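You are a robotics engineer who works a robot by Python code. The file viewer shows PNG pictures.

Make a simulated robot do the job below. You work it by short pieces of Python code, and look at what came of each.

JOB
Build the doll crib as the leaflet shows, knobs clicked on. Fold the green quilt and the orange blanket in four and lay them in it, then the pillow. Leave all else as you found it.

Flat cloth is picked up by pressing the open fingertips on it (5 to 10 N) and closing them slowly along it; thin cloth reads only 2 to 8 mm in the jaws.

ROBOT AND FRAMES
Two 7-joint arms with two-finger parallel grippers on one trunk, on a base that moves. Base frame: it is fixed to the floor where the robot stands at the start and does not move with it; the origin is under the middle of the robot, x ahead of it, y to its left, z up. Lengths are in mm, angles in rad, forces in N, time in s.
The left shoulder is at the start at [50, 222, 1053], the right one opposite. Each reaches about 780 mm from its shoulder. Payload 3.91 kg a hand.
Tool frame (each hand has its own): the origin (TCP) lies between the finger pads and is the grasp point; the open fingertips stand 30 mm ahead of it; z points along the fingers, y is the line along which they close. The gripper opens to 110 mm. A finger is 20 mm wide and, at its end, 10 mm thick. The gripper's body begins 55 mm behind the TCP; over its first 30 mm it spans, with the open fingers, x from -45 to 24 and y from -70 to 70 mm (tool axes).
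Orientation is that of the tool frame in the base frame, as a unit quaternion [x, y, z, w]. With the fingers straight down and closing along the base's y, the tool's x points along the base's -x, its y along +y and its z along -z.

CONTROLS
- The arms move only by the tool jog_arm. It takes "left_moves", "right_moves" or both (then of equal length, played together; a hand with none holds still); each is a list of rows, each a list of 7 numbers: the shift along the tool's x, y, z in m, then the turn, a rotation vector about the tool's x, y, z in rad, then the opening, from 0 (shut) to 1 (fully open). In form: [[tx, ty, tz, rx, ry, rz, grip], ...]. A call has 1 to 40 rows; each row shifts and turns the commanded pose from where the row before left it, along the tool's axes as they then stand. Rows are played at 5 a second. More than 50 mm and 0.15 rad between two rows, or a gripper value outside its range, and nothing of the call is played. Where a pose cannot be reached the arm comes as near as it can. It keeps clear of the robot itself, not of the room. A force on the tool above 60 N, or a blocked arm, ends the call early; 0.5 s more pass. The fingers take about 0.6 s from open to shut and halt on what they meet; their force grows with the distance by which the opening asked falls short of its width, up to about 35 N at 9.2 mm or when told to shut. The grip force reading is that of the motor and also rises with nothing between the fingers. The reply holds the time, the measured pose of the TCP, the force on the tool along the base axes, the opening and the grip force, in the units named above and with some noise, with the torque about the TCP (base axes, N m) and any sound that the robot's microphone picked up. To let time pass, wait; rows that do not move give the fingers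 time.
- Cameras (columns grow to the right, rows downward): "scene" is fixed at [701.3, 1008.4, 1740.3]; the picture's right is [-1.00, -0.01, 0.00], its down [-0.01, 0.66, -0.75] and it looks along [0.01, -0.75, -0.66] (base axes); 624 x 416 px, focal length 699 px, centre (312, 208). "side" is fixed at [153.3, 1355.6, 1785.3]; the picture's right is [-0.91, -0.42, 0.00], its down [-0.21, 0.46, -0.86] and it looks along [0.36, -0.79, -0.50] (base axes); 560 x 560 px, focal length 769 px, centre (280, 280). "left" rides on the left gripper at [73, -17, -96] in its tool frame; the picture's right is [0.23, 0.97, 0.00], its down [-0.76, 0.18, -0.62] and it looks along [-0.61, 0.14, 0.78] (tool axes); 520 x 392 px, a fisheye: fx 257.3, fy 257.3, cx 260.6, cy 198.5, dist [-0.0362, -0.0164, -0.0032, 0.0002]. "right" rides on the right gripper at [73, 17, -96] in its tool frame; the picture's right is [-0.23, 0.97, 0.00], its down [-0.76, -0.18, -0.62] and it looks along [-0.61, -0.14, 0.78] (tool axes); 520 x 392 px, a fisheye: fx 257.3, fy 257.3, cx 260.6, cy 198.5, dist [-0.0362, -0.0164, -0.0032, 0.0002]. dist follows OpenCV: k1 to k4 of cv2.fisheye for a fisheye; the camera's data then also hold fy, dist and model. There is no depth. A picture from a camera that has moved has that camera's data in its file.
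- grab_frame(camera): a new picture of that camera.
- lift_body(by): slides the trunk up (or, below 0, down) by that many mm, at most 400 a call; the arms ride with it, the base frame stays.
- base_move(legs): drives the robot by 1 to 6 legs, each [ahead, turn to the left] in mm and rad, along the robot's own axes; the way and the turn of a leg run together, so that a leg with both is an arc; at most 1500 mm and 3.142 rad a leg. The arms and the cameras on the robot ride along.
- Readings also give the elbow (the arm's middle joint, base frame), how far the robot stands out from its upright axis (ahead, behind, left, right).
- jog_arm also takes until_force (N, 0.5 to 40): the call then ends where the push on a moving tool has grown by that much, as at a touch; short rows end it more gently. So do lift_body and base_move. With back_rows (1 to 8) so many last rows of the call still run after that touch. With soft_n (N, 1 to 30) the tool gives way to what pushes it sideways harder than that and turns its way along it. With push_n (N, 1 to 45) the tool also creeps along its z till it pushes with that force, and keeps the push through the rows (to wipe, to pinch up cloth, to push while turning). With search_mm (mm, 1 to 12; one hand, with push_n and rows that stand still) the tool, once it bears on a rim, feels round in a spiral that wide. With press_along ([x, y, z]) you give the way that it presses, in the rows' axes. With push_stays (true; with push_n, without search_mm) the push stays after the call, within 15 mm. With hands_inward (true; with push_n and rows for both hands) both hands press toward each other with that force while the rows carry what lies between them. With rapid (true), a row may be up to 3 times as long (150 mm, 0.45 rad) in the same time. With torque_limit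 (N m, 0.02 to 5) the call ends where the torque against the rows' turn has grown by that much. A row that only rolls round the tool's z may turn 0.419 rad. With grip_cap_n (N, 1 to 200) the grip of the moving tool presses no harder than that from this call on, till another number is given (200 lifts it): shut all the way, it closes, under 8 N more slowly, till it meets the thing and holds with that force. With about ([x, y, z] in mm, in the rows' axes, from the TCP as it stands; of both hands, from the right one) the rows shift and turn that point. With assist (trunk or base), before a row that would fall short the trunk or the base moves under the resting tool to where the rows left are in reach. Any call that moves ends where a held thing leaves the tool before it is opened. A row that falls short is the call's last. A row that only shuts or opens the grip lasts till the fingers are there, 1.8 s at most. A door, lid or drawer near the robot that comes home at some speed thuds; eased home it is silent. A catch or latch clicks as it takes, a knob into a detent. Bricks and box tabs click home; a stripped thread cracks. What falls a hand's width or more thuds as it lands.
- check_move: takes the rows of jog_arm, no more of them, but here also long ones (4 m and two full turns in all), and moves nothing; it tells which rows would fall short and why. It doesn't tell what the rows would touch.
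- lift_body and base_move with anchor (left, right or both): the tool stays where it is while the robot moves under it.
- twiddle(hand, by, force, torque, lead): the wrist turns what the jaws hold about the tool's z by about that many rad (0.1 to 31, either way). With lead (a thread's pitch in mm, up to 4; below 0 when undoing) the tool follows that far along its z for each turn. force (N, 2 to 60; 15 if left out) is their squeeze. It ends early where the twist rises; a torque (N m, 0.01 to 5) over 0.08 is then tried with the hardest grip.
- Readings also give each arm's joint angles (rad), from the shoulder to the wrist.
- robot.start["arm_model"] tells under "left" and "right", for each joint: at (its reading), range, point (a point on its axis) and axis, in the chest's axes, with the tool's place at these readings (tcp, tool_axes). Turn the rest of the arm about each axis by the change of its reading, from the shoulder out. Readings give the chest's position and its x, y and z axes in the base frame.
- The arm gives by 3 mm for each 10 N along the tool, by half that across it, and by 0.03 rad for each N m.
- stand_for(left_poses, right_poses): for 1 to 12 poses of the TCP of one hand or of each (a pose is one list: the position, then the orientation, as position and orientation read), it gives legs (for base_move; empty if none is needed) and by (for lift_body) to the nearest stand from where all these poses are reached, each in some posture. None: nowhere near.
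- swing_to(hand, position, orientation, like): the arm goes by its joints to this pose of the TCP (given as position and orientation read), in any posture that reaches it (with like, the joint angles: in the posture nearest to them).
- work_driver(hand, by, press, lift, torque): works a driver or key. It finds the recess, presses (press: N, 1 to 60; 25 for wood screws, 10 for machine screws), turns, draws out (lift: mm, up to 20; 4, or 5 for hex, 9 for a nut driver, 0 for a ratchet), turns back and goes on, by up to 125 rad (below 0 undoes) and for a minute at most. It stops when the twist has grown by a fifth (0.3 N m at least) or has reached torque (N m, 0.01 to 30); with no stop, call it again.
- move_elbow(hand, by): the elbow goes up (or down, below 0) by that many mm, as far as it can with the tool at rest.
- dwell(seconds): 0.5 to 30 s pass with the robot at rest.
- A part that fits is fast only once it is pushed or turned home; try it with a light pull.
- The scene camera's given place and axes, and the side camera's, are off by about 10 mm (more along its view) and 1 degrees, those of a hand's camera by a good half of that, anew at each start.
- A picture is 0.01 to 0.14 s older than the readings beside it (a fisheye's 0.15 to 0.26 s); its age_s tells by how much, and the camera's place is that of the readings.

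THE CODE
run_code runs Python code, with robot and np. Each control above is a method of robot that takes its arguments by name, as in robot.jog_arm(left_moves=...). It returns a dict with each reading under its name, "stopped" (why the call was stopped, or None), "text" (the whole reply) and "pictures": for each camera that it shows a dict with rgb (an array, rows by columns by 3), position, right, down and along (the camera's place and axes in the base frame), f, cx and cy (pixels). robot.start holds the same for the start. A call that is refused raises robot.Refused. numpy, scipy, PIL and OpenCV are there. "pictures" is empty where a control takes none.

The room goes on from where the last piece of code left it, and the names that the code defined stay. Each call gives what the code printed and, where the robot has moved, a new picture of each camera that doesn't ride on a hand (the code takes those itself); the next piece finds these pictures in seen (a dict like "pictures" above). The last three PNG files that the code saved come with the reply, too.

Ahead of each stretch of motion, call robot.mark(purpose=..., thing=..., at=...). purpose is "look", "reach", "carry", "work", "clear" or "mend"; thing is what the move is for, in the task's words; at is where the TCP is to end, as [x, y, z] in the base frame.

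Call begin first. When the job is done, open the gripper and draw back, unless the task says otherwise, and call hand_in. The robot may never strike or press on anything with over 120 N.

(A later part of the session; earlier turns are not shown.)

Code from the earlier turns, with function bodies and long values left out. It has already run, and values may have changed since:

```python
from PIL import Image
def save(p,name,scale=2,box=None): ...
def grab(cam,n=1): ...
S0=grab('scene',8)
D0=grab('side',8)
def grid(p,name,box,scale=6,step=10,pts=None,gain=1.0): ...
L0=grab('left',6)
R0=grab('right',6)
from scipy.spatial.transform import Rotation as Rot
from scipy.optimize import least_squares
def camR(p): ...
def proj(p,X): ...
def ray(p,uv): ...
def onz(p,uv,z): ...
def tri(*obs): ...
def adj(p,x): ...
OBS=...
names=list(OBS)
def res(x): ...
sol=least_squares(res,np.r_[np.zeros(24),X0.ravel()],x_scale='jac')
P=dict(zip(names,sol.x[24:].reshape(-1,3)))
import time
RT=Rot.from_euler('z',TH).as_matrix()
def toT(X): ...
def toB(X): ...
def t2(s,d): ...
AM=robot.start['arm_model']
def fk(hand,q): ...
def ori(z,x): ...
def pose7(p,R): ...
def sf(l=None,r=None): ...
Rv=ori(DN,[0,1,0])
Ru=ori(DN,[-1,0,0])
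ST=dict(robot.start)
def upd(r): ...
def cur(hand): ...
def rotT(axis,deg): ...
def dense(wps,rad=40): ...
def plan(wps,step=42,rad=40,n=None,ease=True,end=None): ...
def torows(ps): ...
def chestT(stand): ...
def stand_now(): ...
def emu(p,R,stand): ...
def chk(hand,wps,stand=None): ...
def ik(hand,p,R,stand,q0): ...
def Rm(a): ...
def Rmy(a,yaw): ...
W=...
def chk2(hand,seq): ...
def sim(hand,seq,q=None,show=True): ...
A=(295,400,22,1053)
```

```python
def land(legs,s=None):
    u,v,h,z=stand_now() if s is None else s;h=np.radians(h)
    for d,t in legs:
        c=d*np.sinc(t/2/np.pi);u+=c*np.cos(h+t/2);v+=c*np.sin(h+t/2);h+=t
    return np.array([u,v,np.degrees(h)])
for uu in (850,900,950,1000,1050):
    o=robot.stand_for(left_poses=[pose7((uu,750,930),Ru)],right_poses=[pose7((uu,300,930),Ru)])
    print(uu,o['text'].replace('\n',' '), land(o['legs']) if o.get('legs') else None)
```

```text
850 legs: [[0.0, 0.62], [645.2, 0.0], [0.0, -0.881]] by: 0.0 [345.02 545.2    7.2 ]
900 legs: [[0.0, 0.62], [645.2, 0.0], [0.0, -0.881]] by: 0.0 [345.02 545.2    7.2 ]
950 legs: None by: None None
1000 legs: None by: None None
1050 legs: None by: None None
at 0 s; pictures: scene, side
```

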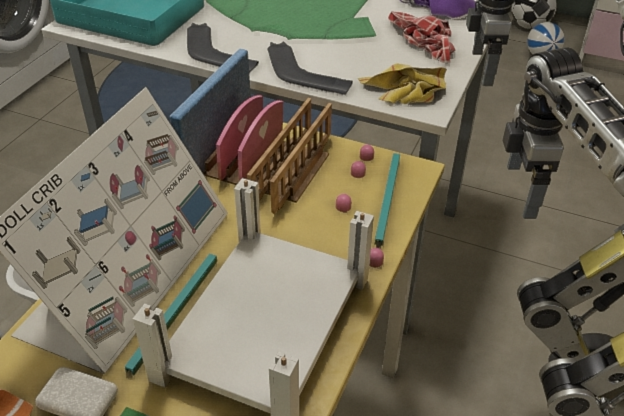

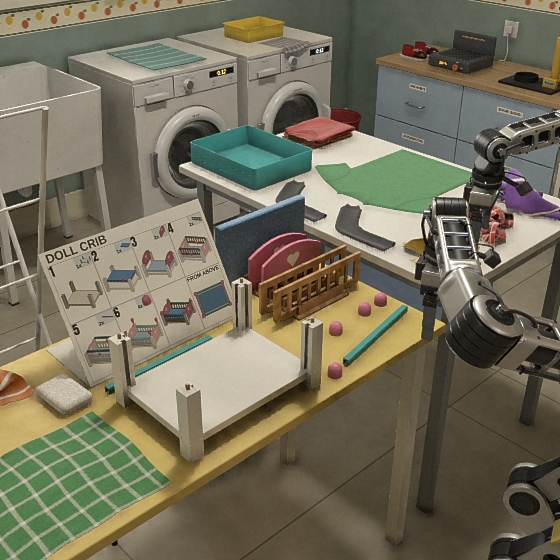

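```python
LOG=[]
def snap(tag,cams=('scene','side','left','right'),n=4):
    e={'tag':tag,'left':cur('left'),'right':cur('right'),'gl':ST['left_finger_gap'],'gr':ST['right_finger_gap'],'pics':{c:grab(c,n) for c in cams}}
    LOG.append(e);return e['pics']
LOG.append({'tag':'start','left':cur('left'),'right':cur('right'),'gl':109.9,'gr':109.9,'pics':{'scene':S0,'side':D0,'left':L0,'right':R0}})
def mark(purpose,thing,p): robot.mark(purpose=purpose,thing=thing,at=[float(x) for x in toB(p)])
def brief(r,hands=('left','right')):
    print('t',r.get('clock'),'stopped:',r['stopped'])
    for h in hands:
        p,R=cur(h);print(' ',h,p.round(1),'z',R[:,2].round(3).tolist(),'x',R[:,0].round(3).tolist(),'F',toT(ST[h+'_wrist_force']).round(1),'M',toT(ST[h+'_moment']).round(2),'gap',ST[h+'_finger_gap'],ST[h+'_finger_force'],'q',ST[h+'_joint angles'])
    known=('clock','left_','right_','trunk travel','robot x','stands out','chest ')
    for l in r['text'].split('\n'):
        if not l.startswith(known): print('  >',l)
def scurve(goal):
    f=lambda x:land([[x[0],x[1]],[x[0],x[2]]])-goal
    s=least_squares(f,[250,.5,-.5]).x;return [[float(s[0]),float(s[1])],[float(s[0]),float(s[2])]]
legs=scurve(np.array([300,400,22.]));print(legs)
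mark('reach','mattress',(966,102,930))
r=upd(robot.base_move(legs=legs));brief(r);print(stand_now(),ST['stands out'])
p=snap('A');save(p['left'],'l.png');save(p['right'],'r.png')
```

```text
[[262.67380227710714, 1.0827184164021213], [262.67380227710714, -1.0853364102801126]]
t 5.9 stopped: None
  left [ 597.4  683.4 1027.4] z [0.001, -0.002, -1.0] x [-0.918, -0.395, 0.0] F [0.1 1.6 1.8] M [-0.05 -0.01  0.12] gap 109.9 0.0 q [2.07, 0.688, -1.616, 1.874, 2.023, -1.712, 1.213]
  right [ 745.4  332.5 1025.3] z [0.0, 0.0, -1.0] x [-0.918, -0.395, 0.0] F [-0.3 -0.2  0.2] M [ 0.07 -0.08  0.03] gap 109.9 0.1 q [-0.38, 2.393, 0.606, 1.93, -0.84, 1.382, -2.445]
(np.float64(301.8956518529432), np.float64(408.1456913802796), np.float64(23.25589239797264), np.float64(1052.5999999999997)) [420.0, 290.0, 460.0, 490.0]
at 6 s; pictures: scene, side, l.png, r.png
```

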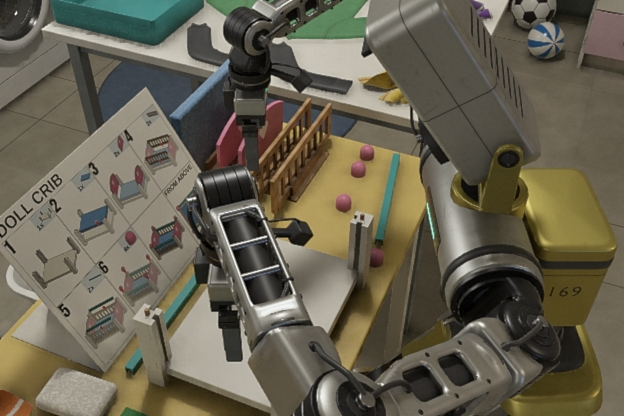

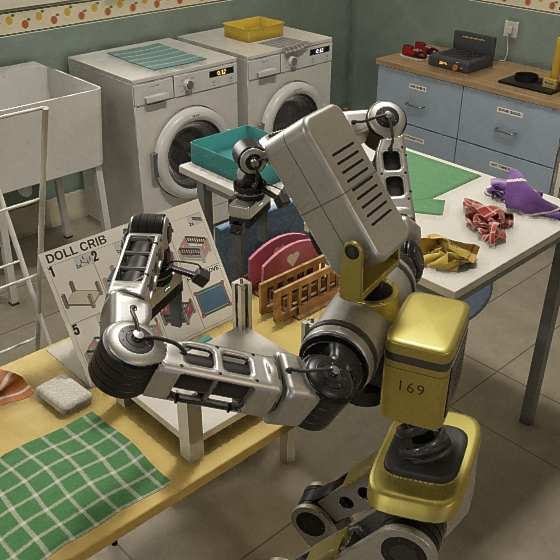

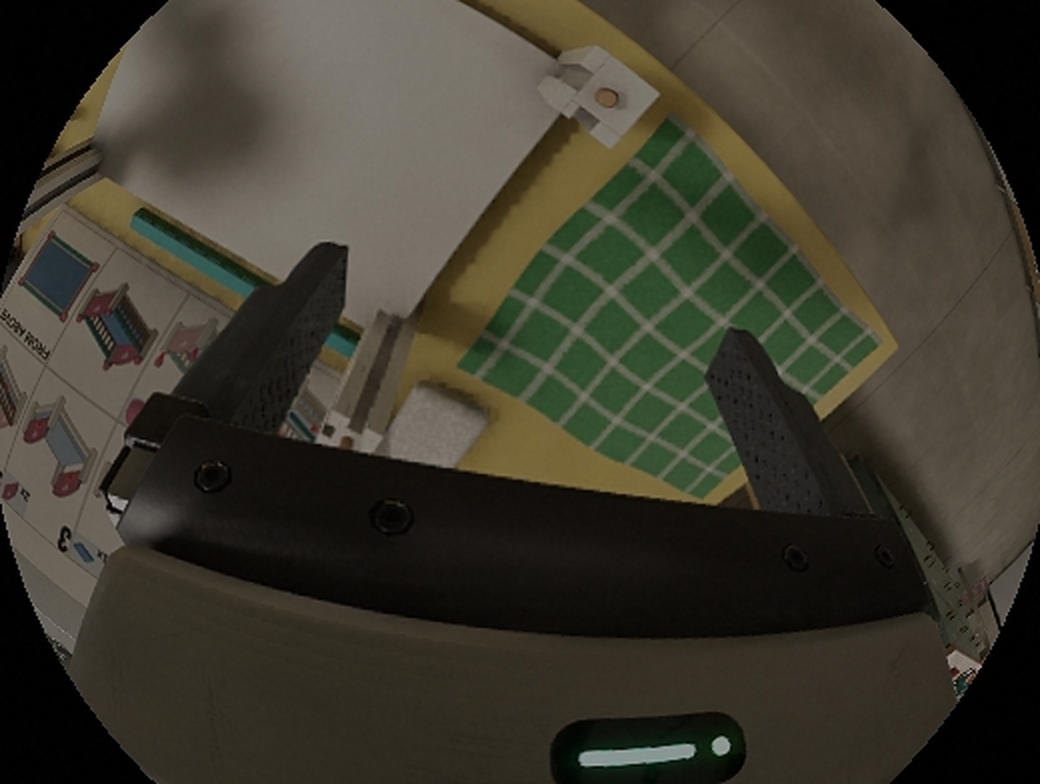

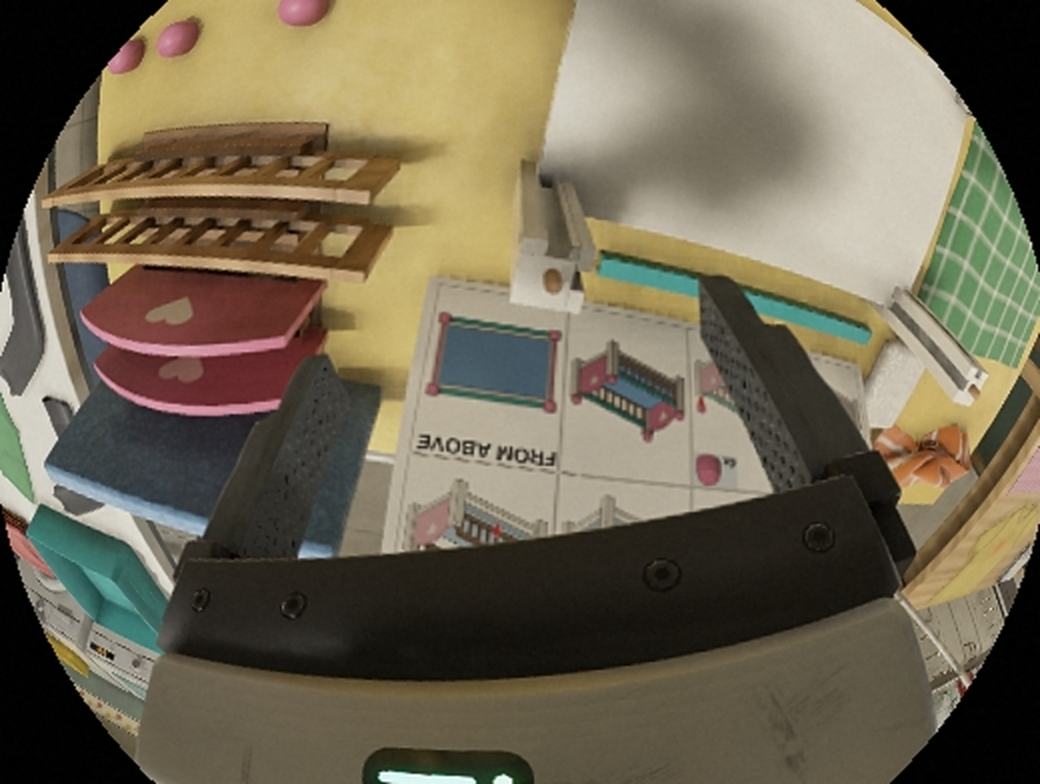

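```python
pa=snap('A2',('left','right'),10)
grid(pa['left'],'a.png',(255,10,345,85),14,5,gain=1.6)
grid(pa['right'],'b.png',(240,70,320,165),13,5)
grid(pa['right'],'c.png',(10,40,230,290),6,10)
```

```text
at 6 s; pictures: a.png, b.png, c.png
```

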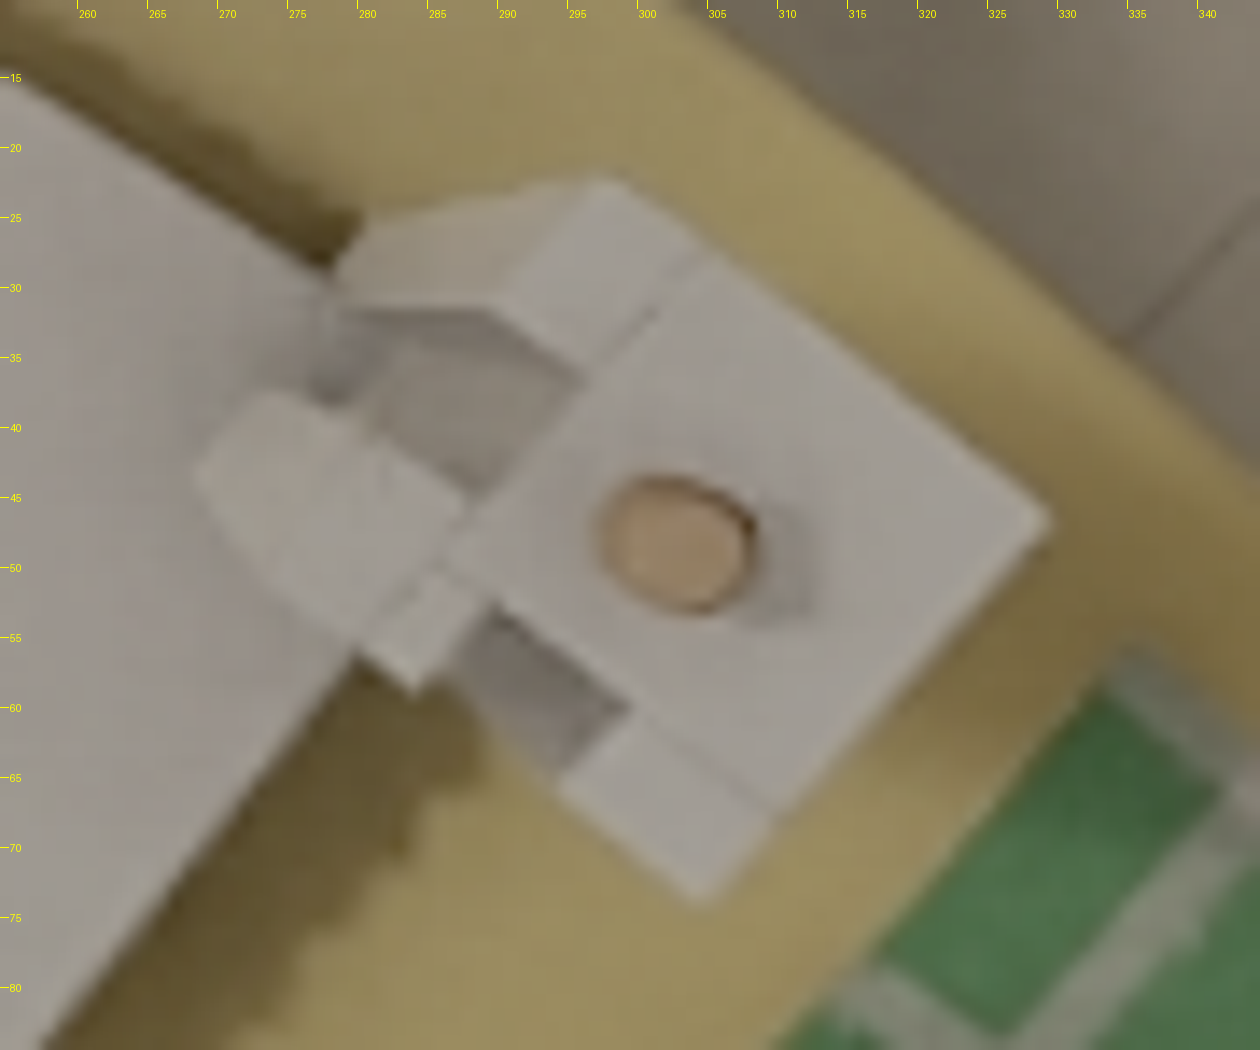

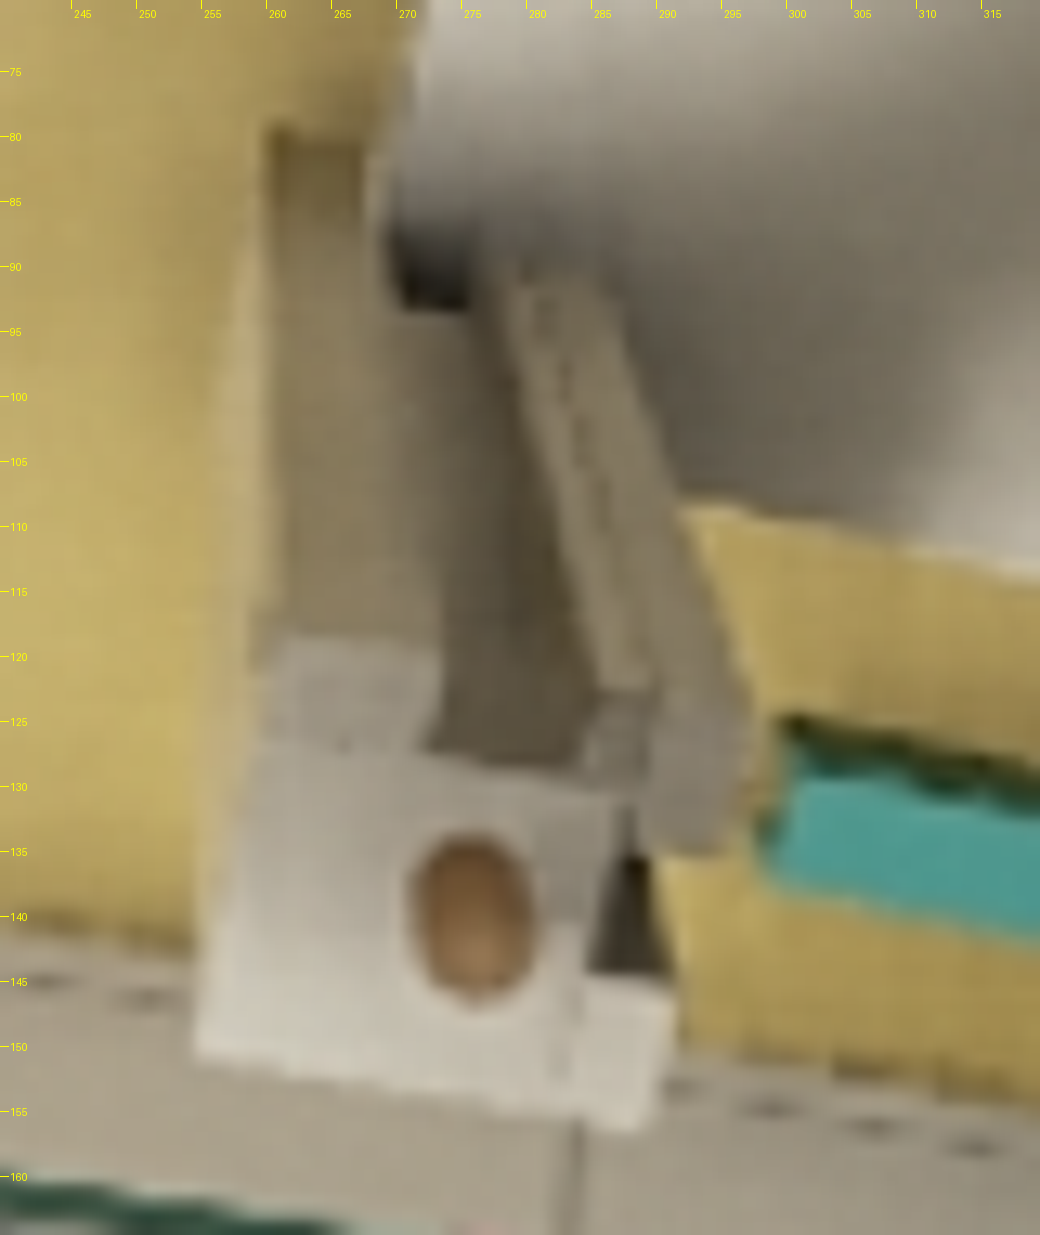

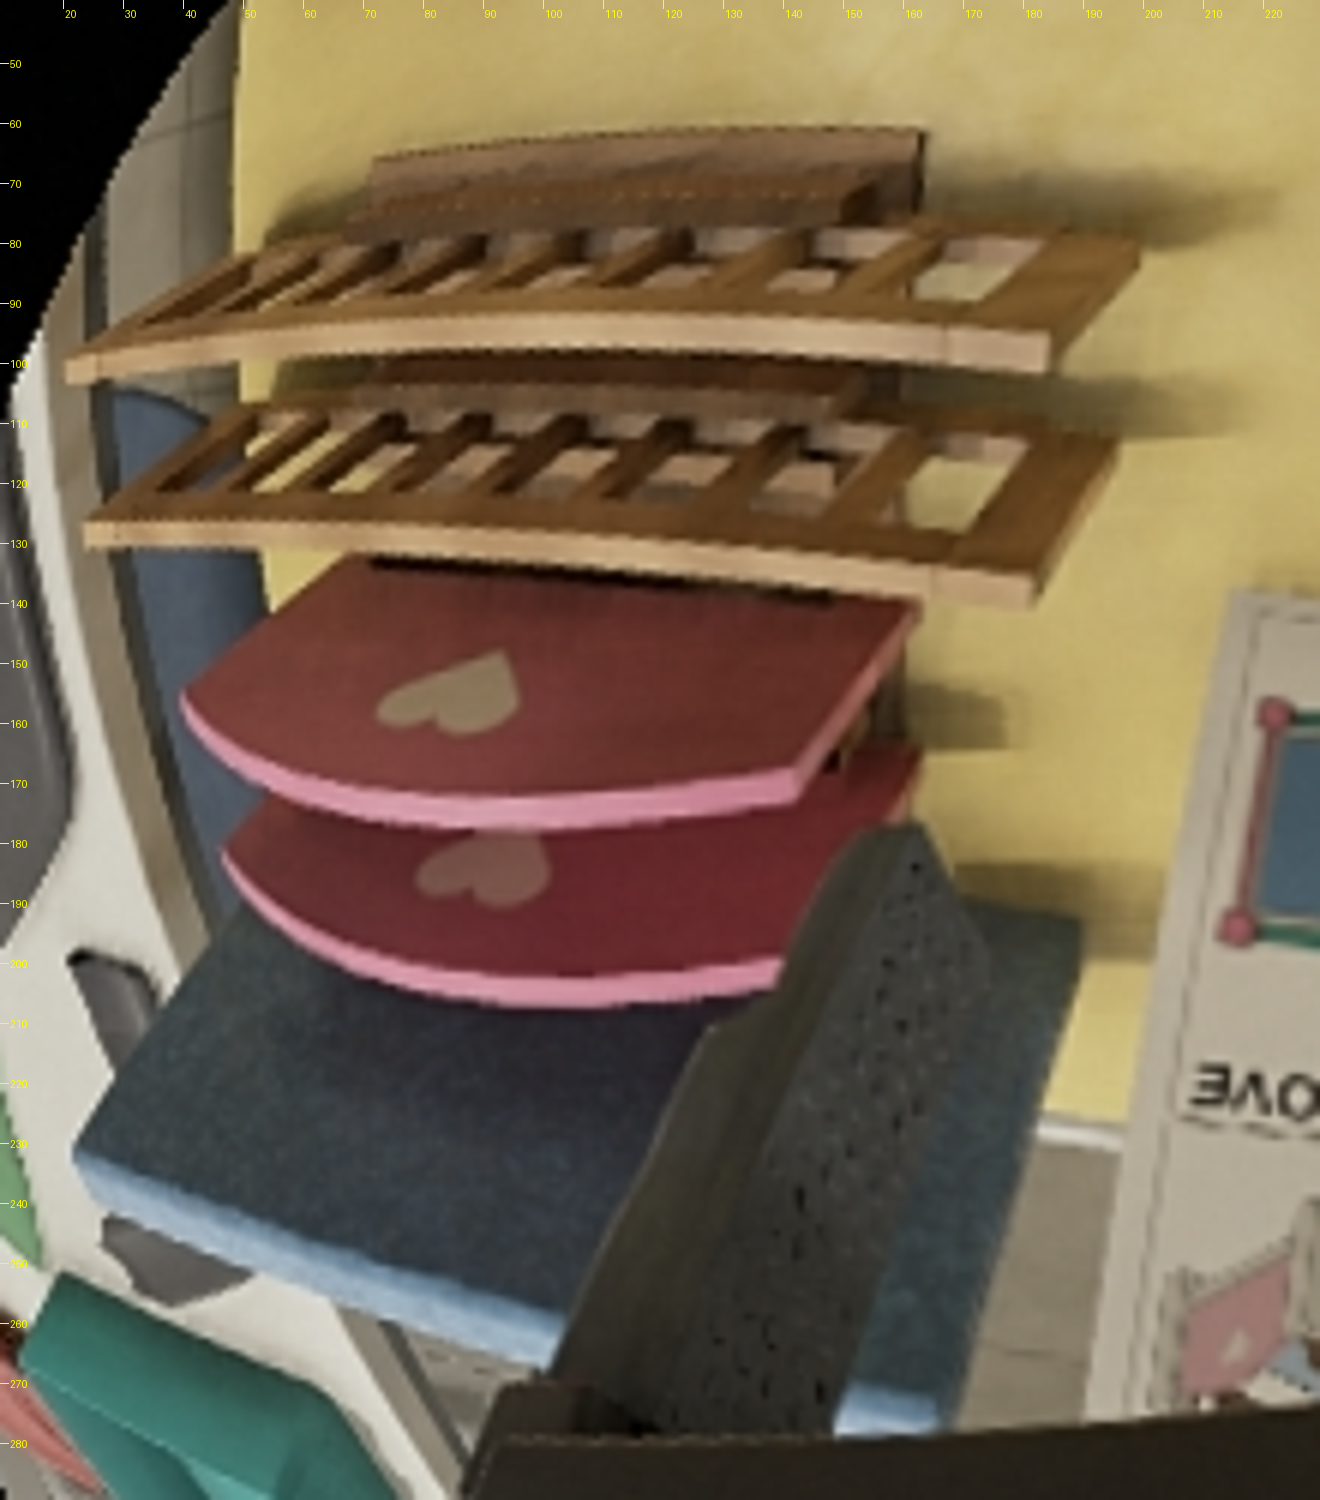

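```python
from scipy.ndimage import map_coordinates, gaussian_filter
from PIL import ImageDraw
def snap(tag,cams=('scene','side','left','right'),n=6,objs=None):
    e={'tag':tag,'left':cur('left'),'right':cur('right'),'gl':ST['left_finger_gap'],'gr':ST['right_finger_gap'],'pics':{c:grab(c,n) for c in cams},
       'stand':stand_now(),'q':{h:ST[h+'_joint angles'] for h in('left','right')},'objs':list(objs if objs is not None else OBJS)}
    LOG.append(e);return e['pics']
for e in LOG:
    e['stand']=(0,0,22.15,1052.6) if e['tag']=='start' else stand_now(); e['q']={h:ST[h+'_joint angles'] for h in('left','right')}
LOG=[e for e in LOG]; 
EA=[e for e in LOG if e['tag']=='A'][0]; EA['pics'].update(pa); LOG=[e for e in LOG if e['tag']!='A2']
PV={};PS={};P0={}
def par(n,v,s): PV[n]=float(v);P0[n]=float(v);PS[n]=s
for c,k,x in (('scene',1,sol.x[0:6]),('side',1,sol.x[6:12]),('left',.55,np.zeros(6)),('right',.55,np.zeros(6))):
    for i in range(6):
        par(f'{c}{i}',0,[7,7,12,.012,.012,.012][i]*k);PV[f'{c}{i}']=x[i]
par('zt',756,10);par('A',220,5);par('B',320,5);par('h',16,2);par('Hp',162,6);par('w',10,2);par('d',7,2);par('Hb',40,6);par('e',5,3);par('tb',10,3);par('peg',10,3)
par('c0u',648.8,30);par('c0v',511.7,30);par('c0a',0,.05)
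par('tu',482,30);par('tv',-62,30);par('ta',0,.05);par('tD',575,50);par('tW',1250,200)
par('rL',298,5);par('rT',8,2);par('rH',94,6);par('rz',5,3);par('hL',198,5);par('hH',108,6);par('hA',25,8);par('hT',8,2);par('mL',284,6);par('mW',184,6);par('mT',18,5);par('sL',281,5);par('sW',14,3);par('sH',17,3)
for n,u,v,a in (('r1',756.3,102.6,0),('r2',807.2,102.5,0),('h1',851.6,102,0),('h2',901,102,0),('m',966,102,0),('s1',560,105,np.radians(10.9)),('s2',811.4,547,0)):
    par(n+'u',u,20);par(n+'v',v,20);par(n+'a',a,.05);par(n+'l',0,.05 if n[0]!='s' else 1e-4)
def cam(e,c,V=None):
    "calibrated camera, in table axes"
    V=PV if V is None else V;p=e['pics'][c];x=np.array([V[f'{c}{i}'] for i in range(6)]);R=camR(p)
    pos=np.array(p['position'])+R@x[:3];R=R@Rot.from_rotvec(x[3:]).as_matrix()
    if c in('left','right') and e['tag']+c+'0' in V:
        y=np.array([V[f"{e['tag']}{c}{i}"] for i in range(6)]);pos=pos+y[:3];R=Rot.from_rotvec(y[3:]).as_matrix()@R
    q=dict(p);q['position']=toT(pos);q['right'],q['down'],q['along']=(RT.T@R).T;return q
def boxsegs(lo,hi):
    c=[np.array([(lo,hi)[i][0],(lo,hi)[j][1],(lo,hi)[k][2]],float) for i in(0,1) for j in(0,1) for k in(0,1)]
    return [(c[a],c[b]) for a in range(8) for b in range(8) if b>a and (a^b) in(1,2,4)]
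def Rz(a): return np.array([[np.cos(a),-np.sin(a),0],[np.sin(a),np.cos(a),0],[0,0,1]])
def Ry(a): return np.array([[np.cos(a),0,np.sin(a)],[0,1,0],[-np.sin(a),0,np.cos(a)]])
def shape(kind,V):
    "segments and occluding boxes in the thing's own axes (thickness, length, up; origin in the middle of its bottom)"
    S=[];Bx=[]
    if kind=='c':
        A,B,h,Hp,w,d,Hb,e_,tb=[V[k] for k in('A','B','h','Hp','w','d','Hb','e','tb')];w=w/2
        for sa in(-1,1):
            for sb in(-1,1):
                o=[(h,h),(h,-h),(w,-h),(w,-h+d),(-w,-h+d),(-w,-h),(-h,-h),(-h,-w),(-h+d,-w),(-h+d,w),(-h,w),(-h,h)]
                f=lambda x,y,z:np.array([sa*(A/2+x),sb*(B/2+y),z])
                for i in range(12):
                    S.append((f(*o[i],Hp),f(*o[(i+1)%12],Hp)))
                    S.append((f(*o[i],Hb+3 if i not in(0,1,11) else 8),f(*o[i],Hp)))
                for (x0,y0),(x1,y1) in (((-h+d,-h+d),(h,h)),((w,-h),(h,0)),((-h,-h),(-w,-w)),((-h,w),(0,h))):
                    a,b=f(x0,y0,0),f(x1,y1,Hp);Bx.append((np.minimum(a,b),np.maximum(a,b)))
        for s in(-1,1):
            for z in(Hb,Hb-tb):
                S.append((np.array([s*(A/2+e_),-B/2+h+6,z]),np.array([s*(A/2+e_),B/2-h-6,z])))
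                S.append((np.array([-A/2+h+6,s*(B/2+e_),z]),np.array([A/2-h-6,s*(B/2+e_),z])))
        Bx.append((np.array([-A/2-e_,-B/2-e_,Hb-tb]),np.array([A/2+e_,B/2+e_,Hb])))
    elif kind=='h':
        T,L,H,Ar=V['hT']/2,V['hL']/2,V['hH'],V['hA'];ys=np.linspace(-L,L,13);zs=H+Ar*(1-(ys/L)**2)
        for x in(-T,T):
            S+=[(np.array([x,y,0]),np.array([x,y,H])) for y in(-L,L)]+[(np.array([x,-L,0]),np.array([x,L,0]))]
            S+=[(np.array([x,ys[i],zs[i]]),np.array([x,ys[i+1],zs[i+1]])) for i in range(12)]
        S+=[(np.array([-T,y,z]),np.array([T,y,z])) for y in(-L,L) for z in(0,H)]
        Bx+=[(np.array([-T,-abs(ys[i]),0]),np.array([T,abs(ys[i]),zs[i]])) for i in range(6)]
    else:
        T,L,H={'r':(V['rT'],V['rL'],V['rH']),'m':(V['mT'],V['mL'],V['mW']),'s':(V['sW'],V['sL'],V['sH'])}[kind]
        lo,hi=np.array([-T/2,-L/2,0]),np.array([T/2,L/2,H]);S=boxsegs(lo,hi);Bx=[(lo,hi)]
    return S,Bx
def objpose(o,e,V):
    if callable(POSE.get(o)): return POSE[o](e,V)
    if o[0]=='c': return np.array([V[o+'u'],V[o+'v'],V['zt']]),Rz(V[o+'a'])
    return np.array([V[o+'u'],V[o+'v'],V['zt']+(V['rz'] if o[0]!='s' else 0)]),Rz(V[o+'a'])@Ry(V[o+'l'])
POSE={}
def model(e,V,cache):
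    S=[];Bx=[];tags=[]
    for o in e['objs']:
        if o=='table':
            R=Rz(V['ta']);p=np.array([V['tu'],V['tv'],V['zt']]);c=[np.array(x,float) for x in((0,0,0),(V['tD'],0,0),(V['tD'],V['tW'],0),(0,V['tW'],0))]
            s=[(c[i],c[(i+1)%4]) for i in range(4)];b=[]
        else:
            if o[0] not in cache: s,b=shape(o[0],V);cache[o[0]]=(np.array(s),b)
            s,b=cache[o[0]];p,R=objpose(o,e,V)
        S.append(np.array(s)@R.T+p);Bx+=[(p,R,lo,hi,0.3) for lo,hi in b];tags+=[o]*len(s)
    return np.concatenate(S),Bx,tags
LF=[toT(P['lf1']),toT(P['lf2'])]
def occluders(e,c):
    Bx=[];caps=[]
    d=np.array([LF[0][0]-LF[1][0],0,LF[0][2]-LF[1][2]]);L=np.linalg.norm(d);d/=L
    Bx.append((LF[1],np.array([d,[0,1,0],np.cross(d,[0,1,0])]).T,np.array([0,-425,-1]),np.array([L,3,1]),0))
    Bx.append((np.array([0,0,PV['zt']]),np.eye(3),np.array([735,15,0]),np.array([995,190,38]),0))
    Bx.append((np.array([0,0,PV['zt']]),np.eye(3),np.array([800,720,0]),np.array([1050,1000,30]),0))
    o,Q=chestT(e['stand'])
    for h,g in(('left',e['gl']),('right',e['gr'])):
        p,R=e[h]
        for lo,hi in (((-14,g/2-2,-60),(14,g/2+24,33)),((-14,-g/2-24,-60),(14,-g/2+2,33)),((-48,-74,-90),(26,74,-53)),((-48,-74,-190),(40,74,-85))): Bx.append((p,R,np.array(lo),np.array(hi),0))
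        pts=fk(h,e['q'][h])[2]@Q.T+o
        if c!=h: caps+=[(pts[1],pts[3],70),(pts[3],pts[5],62),(pts[5],p-R[:,2]*120,52),(p+R@[80,0,-105],p+R@[40,0,-150],32)]
    caps+=[(o+Q@[0,-200,0],o+Q@[0,200,0],110),(o+Q@[-60,0,-500],o+Q@[-60,0,50],170),(o+Q@[0,0,150],o+Q@[100,0,350],120)]
    return Bx,caps
def visible(o,X,Bx,caps):
    vis=np.ones(len(X),bool);D=X-o
    for p,R,lo,hi,m in Bx:
        a=R.T@(o-p);d=D@R;d[np.abs(d)<1e-9]=1e-9
        t0=(lo+m-a)/d;t1=(hi-m-a)/d;tn=np.minimum(t0,t1).max(1);tf=np.maximum(t0,t1).min(1)
        vis&=~((tn<tf)&(tn<1)&(tf>0))
    for a,b,r in caps:
        for s in np.linspace(0,1,8):
            q=a+(b-a)*s;t=np.clip((D@(q-o))/(D*D).sum(1),0,1);vis&=np.linalg.norm(o+D*t[:,None]-q,axis=1)>r
    return vis
def measure(e,c,rng=2.0,thr=5):
    C=cam(e,c);S,Bx,tags=model(e,PV,{});B2,caps=occluders(e,c);idx=[];ts=[]
    mid=proj(C,S.mean(1));Lp=np.linalg.norm(proj(C,S[:,0])-mid,axis=1)+np.linalg.norm(proj(C,S[:,1])-mid,axis=1)
    for i,l in enumerate(Lp):
        if l<4.5: continue
        n=int(np.clip((l-3)/3,1,40 if tags[i]=='table' else 12));m=min(2/l,.5) if n>1 else .5
        t=np.linspace(m,1-m,n);idx+=[i]*n;ts+=list(t)
    idx=np.array(idx);ts=np.array(ts);X=S[idx,0]+(S[idx,1]-S[idx,0])*ts[:,None]
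    uv=proj(C,X);T=S[idx,1]-S[idx,0];T/=np.linalg.norm(T,axis=1)[:,None];tg=proj(C,X+T*.5)-uv;tg/=np.linalg.norm(tg,axis=1)[:,None]+1e-9;nr=np.stack([-tg[:,1],tg[:,0]],1)
    H,W=C['rgb'].shape[:2];ok=visible(C['position'],X,Bx+B2,caps)&(uv[:,0]>4)&(uv[:,1]>4)&(uv[:,0]<W-5)&(uv[:,1]<H-5)&((X-C['position'])@C['along']>0)
    if c in('left','right'): ok&=np.hypot(uv[:,0]-C['cx'],uv[:,1]-C['cy'])<250
    idx,ts,uv,tg,nr=idx[ok],ts[ok],uv[ok],tg[ok],nr[ok]
    if len(idx)==0: return dict(idx=idx,ts=ts,uv=uv,nr=nr,all=uv,w=ts,tags=[])
    im=C['rgb'].astype(float)*(1.8 if c=='left' else 1);ss=np.arange(-rng-.75,rng+.76,.25)
    Q=uv[:,None,None,:]+ss[None,:,None,None]*nr[:,None,None,:]+np.array([-1,0,1.])[None,None,:,None]*tg[:,None,None,:]
    pr=np.stack([map_coordinates(im[...,k],[Q[...,1],Q[...,0]],order=3).mean(2) for k in range(3)],-1)
    g=np.linalg.norm(pr[:,4:]-pr[:,:-4],axis=2);s2=ss[2:-2]
    pk=(g[:,1:-1]>=g[:,:-2])&(g[:,1:-1]>g[:,2:]);sc=np.where(pk,g[:,1:-1]*np.exp(-.5*(s2[1:-1]/rng)**2),0);k=sc.argmax(1)+1;ar=np.arange(len(k))
    a,b,cc=g[ar,k-1],g[ar,k],g[ar,k+1];off=s2[k]+.25*.5*(a-cc)/(a-2*b+cc-1e-9);good=(sc.max(1)>thr*2)
    return dict(idx=idx[good],ts=ts[good],uv=(uv+off[:,None]*nr)[good],nr=nr[good],all=uv,w=np.minimum(1,b[good]/35),tags=[tags[i] for i in idx[good]])
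PTS=[]  # (entry tag, cam, function of V -> point, uv, sigma)
def E(tag): return [e for e in LOG if e['tag']==tag][-1]
def fit(free,views,rng=2.0,iters=3,edges=True,sig=.6,verbose=True,usepts=True):
    for it in range(iters):
        M=[(e,c,measure(e,c,rng)) for e,c in views] if edges else []
        def f(x):
            V=dict(PV);V.update(zip(free,x));r=[np.array([(V[k]-P0[k])/PS[k] for k in free])];cache={};mc={}
            for e,c,m in M:
                if len(m['idx'])==0: continue
                if e['tag'] not in mc: mc[e['tag']]=model(e,V,cache)[0]
                S=mc[e['tag']];X=S[m['idx'],0]+(S[m['idx'],1]-S[m['idx'],0])*m['ts'][:,None]
                d=((proj(cam(e,c,V),X)-m['uv'])*m['nr']).sum(1);r.append(m['w']*d/np.sqrt(1+(d/.5)**2)**.75/sig)
            if usepts:
                cs={}
                for t,c,fn,uv,s in PTS:
                    if (t,c) not in cs: cs[t,c]=cam(E(t),c,V)
                    r.append((proj(cs[t,c],fn(V))[0]-uv)/s)
            return np.concatenate(r)
        s=least_squares(f,[PV[k] for k in free],x_scale=[min(PS[k],1 if PS[k]>.2 else .003) for k in free],max_nfev=12);PV.update(zip(free,s.x))
    sd=np.sqrt(np.diag(np.linalg.pinv(s.jac.T@s.jac)))
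    if verbose:
        print('cost',round(s.cost,1),'n',len(s.fun));print(', '.join(f'{k}={PV[k]*(57.3 if PS[k]<.2 else 1):.2f}({d*(57.3 if PS[k]<.2 else 1):.2f})' for k,d in zip(free,sd)))
    return s
def overlay(e,c,name,box=None,scale=3,rng=2,gain=1):
    m=measure(e,c,rng);a=e['pics'][c]['rgb'];box=box or (0,0,a.shape[1],a.shape[0])
    if c=='left' and gain==1: gain=1.5
    a=np.clip(255*(a/255.)**(1/gain),0,255).astype(np.uint8)
    im=Image.fromarray(a).crop(box);im=im.resize((int(im.width*scale),int(im.height*scale)),Image.BICUBIC);d=ImageDraw.Draw(im)
    for pts,col in((m['uv'],(0,255,0)),(m['all'],(255,0,0))):
        for q in pts:
            x=(q[0]-box[0]+.5)*scale;y=(q[1]-box[1]+.5)*scale;d.ellipse([x-1.2,y-1.2,x+1.2,y+1.2],fill=col)
    im.save(name)
OBJS=['table','c0','r1','r2','h1','h2','m','s1','s2']
for e in LOG: e['objs']=list(OBJS)
def cribpt(o,sa,sb,x=0,y=0,top=True):
    return lambda V:np.array([V[o+'u'],V[o+'v'],V['zt']])+Rz(V[o+'a'])@[sa*(V['A']/2+x*V['h']),sb*(V['B']/2+y*V['h']),V['Hp']+(V['peg'] if top else 0)]
FN={'pA':cribpt('c0',1,-1),'pB':cribpt('c0',-1,-1),'pC':cribpt('c0',1,1),'pD':cribpt('c0',-1,1)}
FREEPT=[]
def freept(n,X):
    for k,x in zip('uvz',X): par('P'+n+k,x,50);FREEPT.append('P'+n+k)
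    FN[n]=lambda V:np.array([V['P'+n+k] for k in 'uvz'])
for n in names:
    if n not in FN: freept(n,toT(P[n]))
    for c,uv in OBS[n].items(): PTS.append(('start',{'S':'scene','D':'side','L':'left','R':'right'}[c],FN[n],uv,.6 if n[0]!='m' else 1.5))
for n,uv in dict(pA=(276,142.6),r1a=(184.3,98.3),r1b=(20.5,101.5),r2a=(182,138),r2b=(23.5,128.7),h1a=(142,170.2),h1b=(39.8,156.2),h2b=(46.5,182.3),heart=(92.8,147.5),s2b=(299,133)).items(): PTS.append(('A','right',FN[n],uv,.6))
PTS+=[('A','right',cribpt('c0',1,-1,1,1,False),(254.3,150.8),.6),('A','right',cribpt('c0',1,-1,1,-1,False),(289.5,156.7),.6),('A','left',FN['pD'],(302.4,48.6),.4),
 ('A','left',cribpt('c0',-1,1,1,1,False),(329.8,46.6),.5),('A','left',cribpt('c0',-1,1,1,-1,False),(297.9,21.8),.5),('A','left',cribpt('c0',-1,1,-1,1,False),(304.6,74.4),.5),('A','left',FN['q1'],(228,184.5),.8),('A','left',FN['s2b'],(67,109),.8)]
CAMP=[f'{c}{i}' for c in('scene','side','left','right') for i in range(6)]
t0=time.time()
s=fit(CAMP+['zt','A','B','h','Hp','peg','c0u','c0v','c0a']+FREEPT,[],edges=False,iters=1);print(time.time()-t0)
```

```text
cost 23.1 n 266
scene0=-2.74(3.89), scene1=2.95(3.88), scene2=11.65(4.18), scene3=-0.56(0.17), scene4=-0.01(0.18), scene5=-0.21(0.15), side0=6.49(4.88), side1=1.96(4.62), side2=-5.56(4.82), side3=0.09(0.16), side4=0.40(0.18), side5=-0.02(0.15), left0=-2.60(2.68), left1=3.35(2.67), left2=2.65(3.69), left3=0.26(0.26), left4=-0.36(0.25), left5=-0.03(0.20), right0=1.33(2.70), right1=-2.43(2.66), right2=-3.88(3.83), right3=-0.30(0.24), right4=0.67(0.15), right5=-0.28(0.13), zt=759.63(5.74), A=221.80(1.00), B=320.71(1.26), h=15.68(0.26), Hp=163.31(5.23), peg=7.54(1.12), c0u=647.11(3.01), c0v=511.88(2.64), c0a=0.13(0.17), PK1u=648.39(3.61), PK1v=-13.10(3.17), PK1z=771.95(3.64), PK2u=646.18(3.54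), PK2v=50.66(3.16), PK2z=771.31(3.58), PK3u=636.85(4.12), PK3v=165.11(5.03), PK3z=770.80(5.06), PK4u=524.19(3.25), PK4v=288.13(3.04), PK4z=770.83(3.38), Ptcu=481.97(3.51), Ptcv=-59.45(3.07), Ptcz=757.43(3.64), Pm1u=968.76(10.35), Pm1v=244.66(11.12), Pm1z=945.11(9.48), Pm2u=961.42(10.63), Pm2v=-38.40(14.12), Pm2z=948.22(9.61), Ph1au=850.51(3.86), Ph1av=204.98(3.42), Ph1az=869.80(4.14), Ph1bu=849.84(4.78), Ph1bv=3.87(6.06), Ph1bz=867.17(5.30), Ph2au=901.71(5.18), Ph2av=203.32(5.58), Ph2az=869.20(5.34), Ph2bu=896.98(5.33), Ph2bv=9.55(6.38), Ph2bz=872.37(5.49), Pr1au=755.35(3.45), Pr1av=254.44(3.06), Pr1az=858.04(3.84), Pr1bu=755.57(4.02), Pr1bv=-47.56(5.02), Pr1bz=854.68(4.63), Pr2au=804.93(3.56), Pr2av=254.85(3.11), Pr2az=858.53(3.90), Pr2bu=806.21(4.35), Pr2bv=-47.67(5.67), Pr2bz=854.76(4.97), Ps1au=532.50(3.75), Ps1av=244.04(4.48), Ps1az=773.98(4.77), Ps1bu=584.98(3.58), Ps1bv=-30.77(3.14), Ps1bz=775.41(3.65), Ps2au=812.21(4.42), Ps2av=686.11(3.76), Ps2az=771.92(5.36), Ps2bu=809.73(3.48), Ps2bv=407.33(3.00), Ps2bz=774.41(3.72), Plf1u=995.29(5.68), Plf1v=282.17(5.53), Plf1z=1027.94(5.00), Plf2u=847.51(4.64), Plf2v=703.65(3.81), Plf2z=763.32(5.55), Pq1u=779.85(3.55), Pq1v=743.54(3.08), Pq1z=761.68(4.29), Pheartu=849.29(4.29), Pheartv=101.56(4.44), Pheartz=829.81(4.83)
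0.9971511363983154
at 6 s; pictures: none, as the robot has not moved
```

```python
def tipc(e,h):
    g=e['gl' if h=='left' else 'gr']/2;p,R=e[h]
    return np.array([p+R@[x,s*(g+t),z] for s in(-1,1) for x in(-10,10) for t in(0,10) for z in(30,0)])
e=E('start')
ims=[]
for h,boxes in (('right',[(130,165,200,235),(335,125,405,195)]),('left',[(120,110,190,180),(335,150,405,220)])):
    for b in boxes:
        grid(e['pics'][h],'t.png',b,10,5,proj(cam(e,h),tipc(e,h)),gain=1.7);ims.append(np.array(Image.open('t.png')))
Image.fromarray(np.vstack([np.hstack(ims[:2]),np.hstack(ims[2:])])).save('a.png')
ims=[]
for t,c,h in (('start','scene','left'),('start','scene','right'),('start','side','left'),('A','scene','left'),('A','scene','right'),('A','side','right')):
    e=E(t);q=proj(cam(e,c),tipc(e,h));m=q.mean(0).astype(int);b=(m[0]-30,m[1]-40,m[0]+30,m[1]+40)
    grid(e['pics'][c],'t.png',b,8,10,q,gain=1.3);ims.append(np.array(Image.open('t.png')))
Image.fromarray(np.vstack([np.hstack(ims[:3]),np.hstack(ims[3:])])).save('b.png')
import os;os.remove('t.png')
```

```text
at 6 s; pictures: a.png, b.png
```

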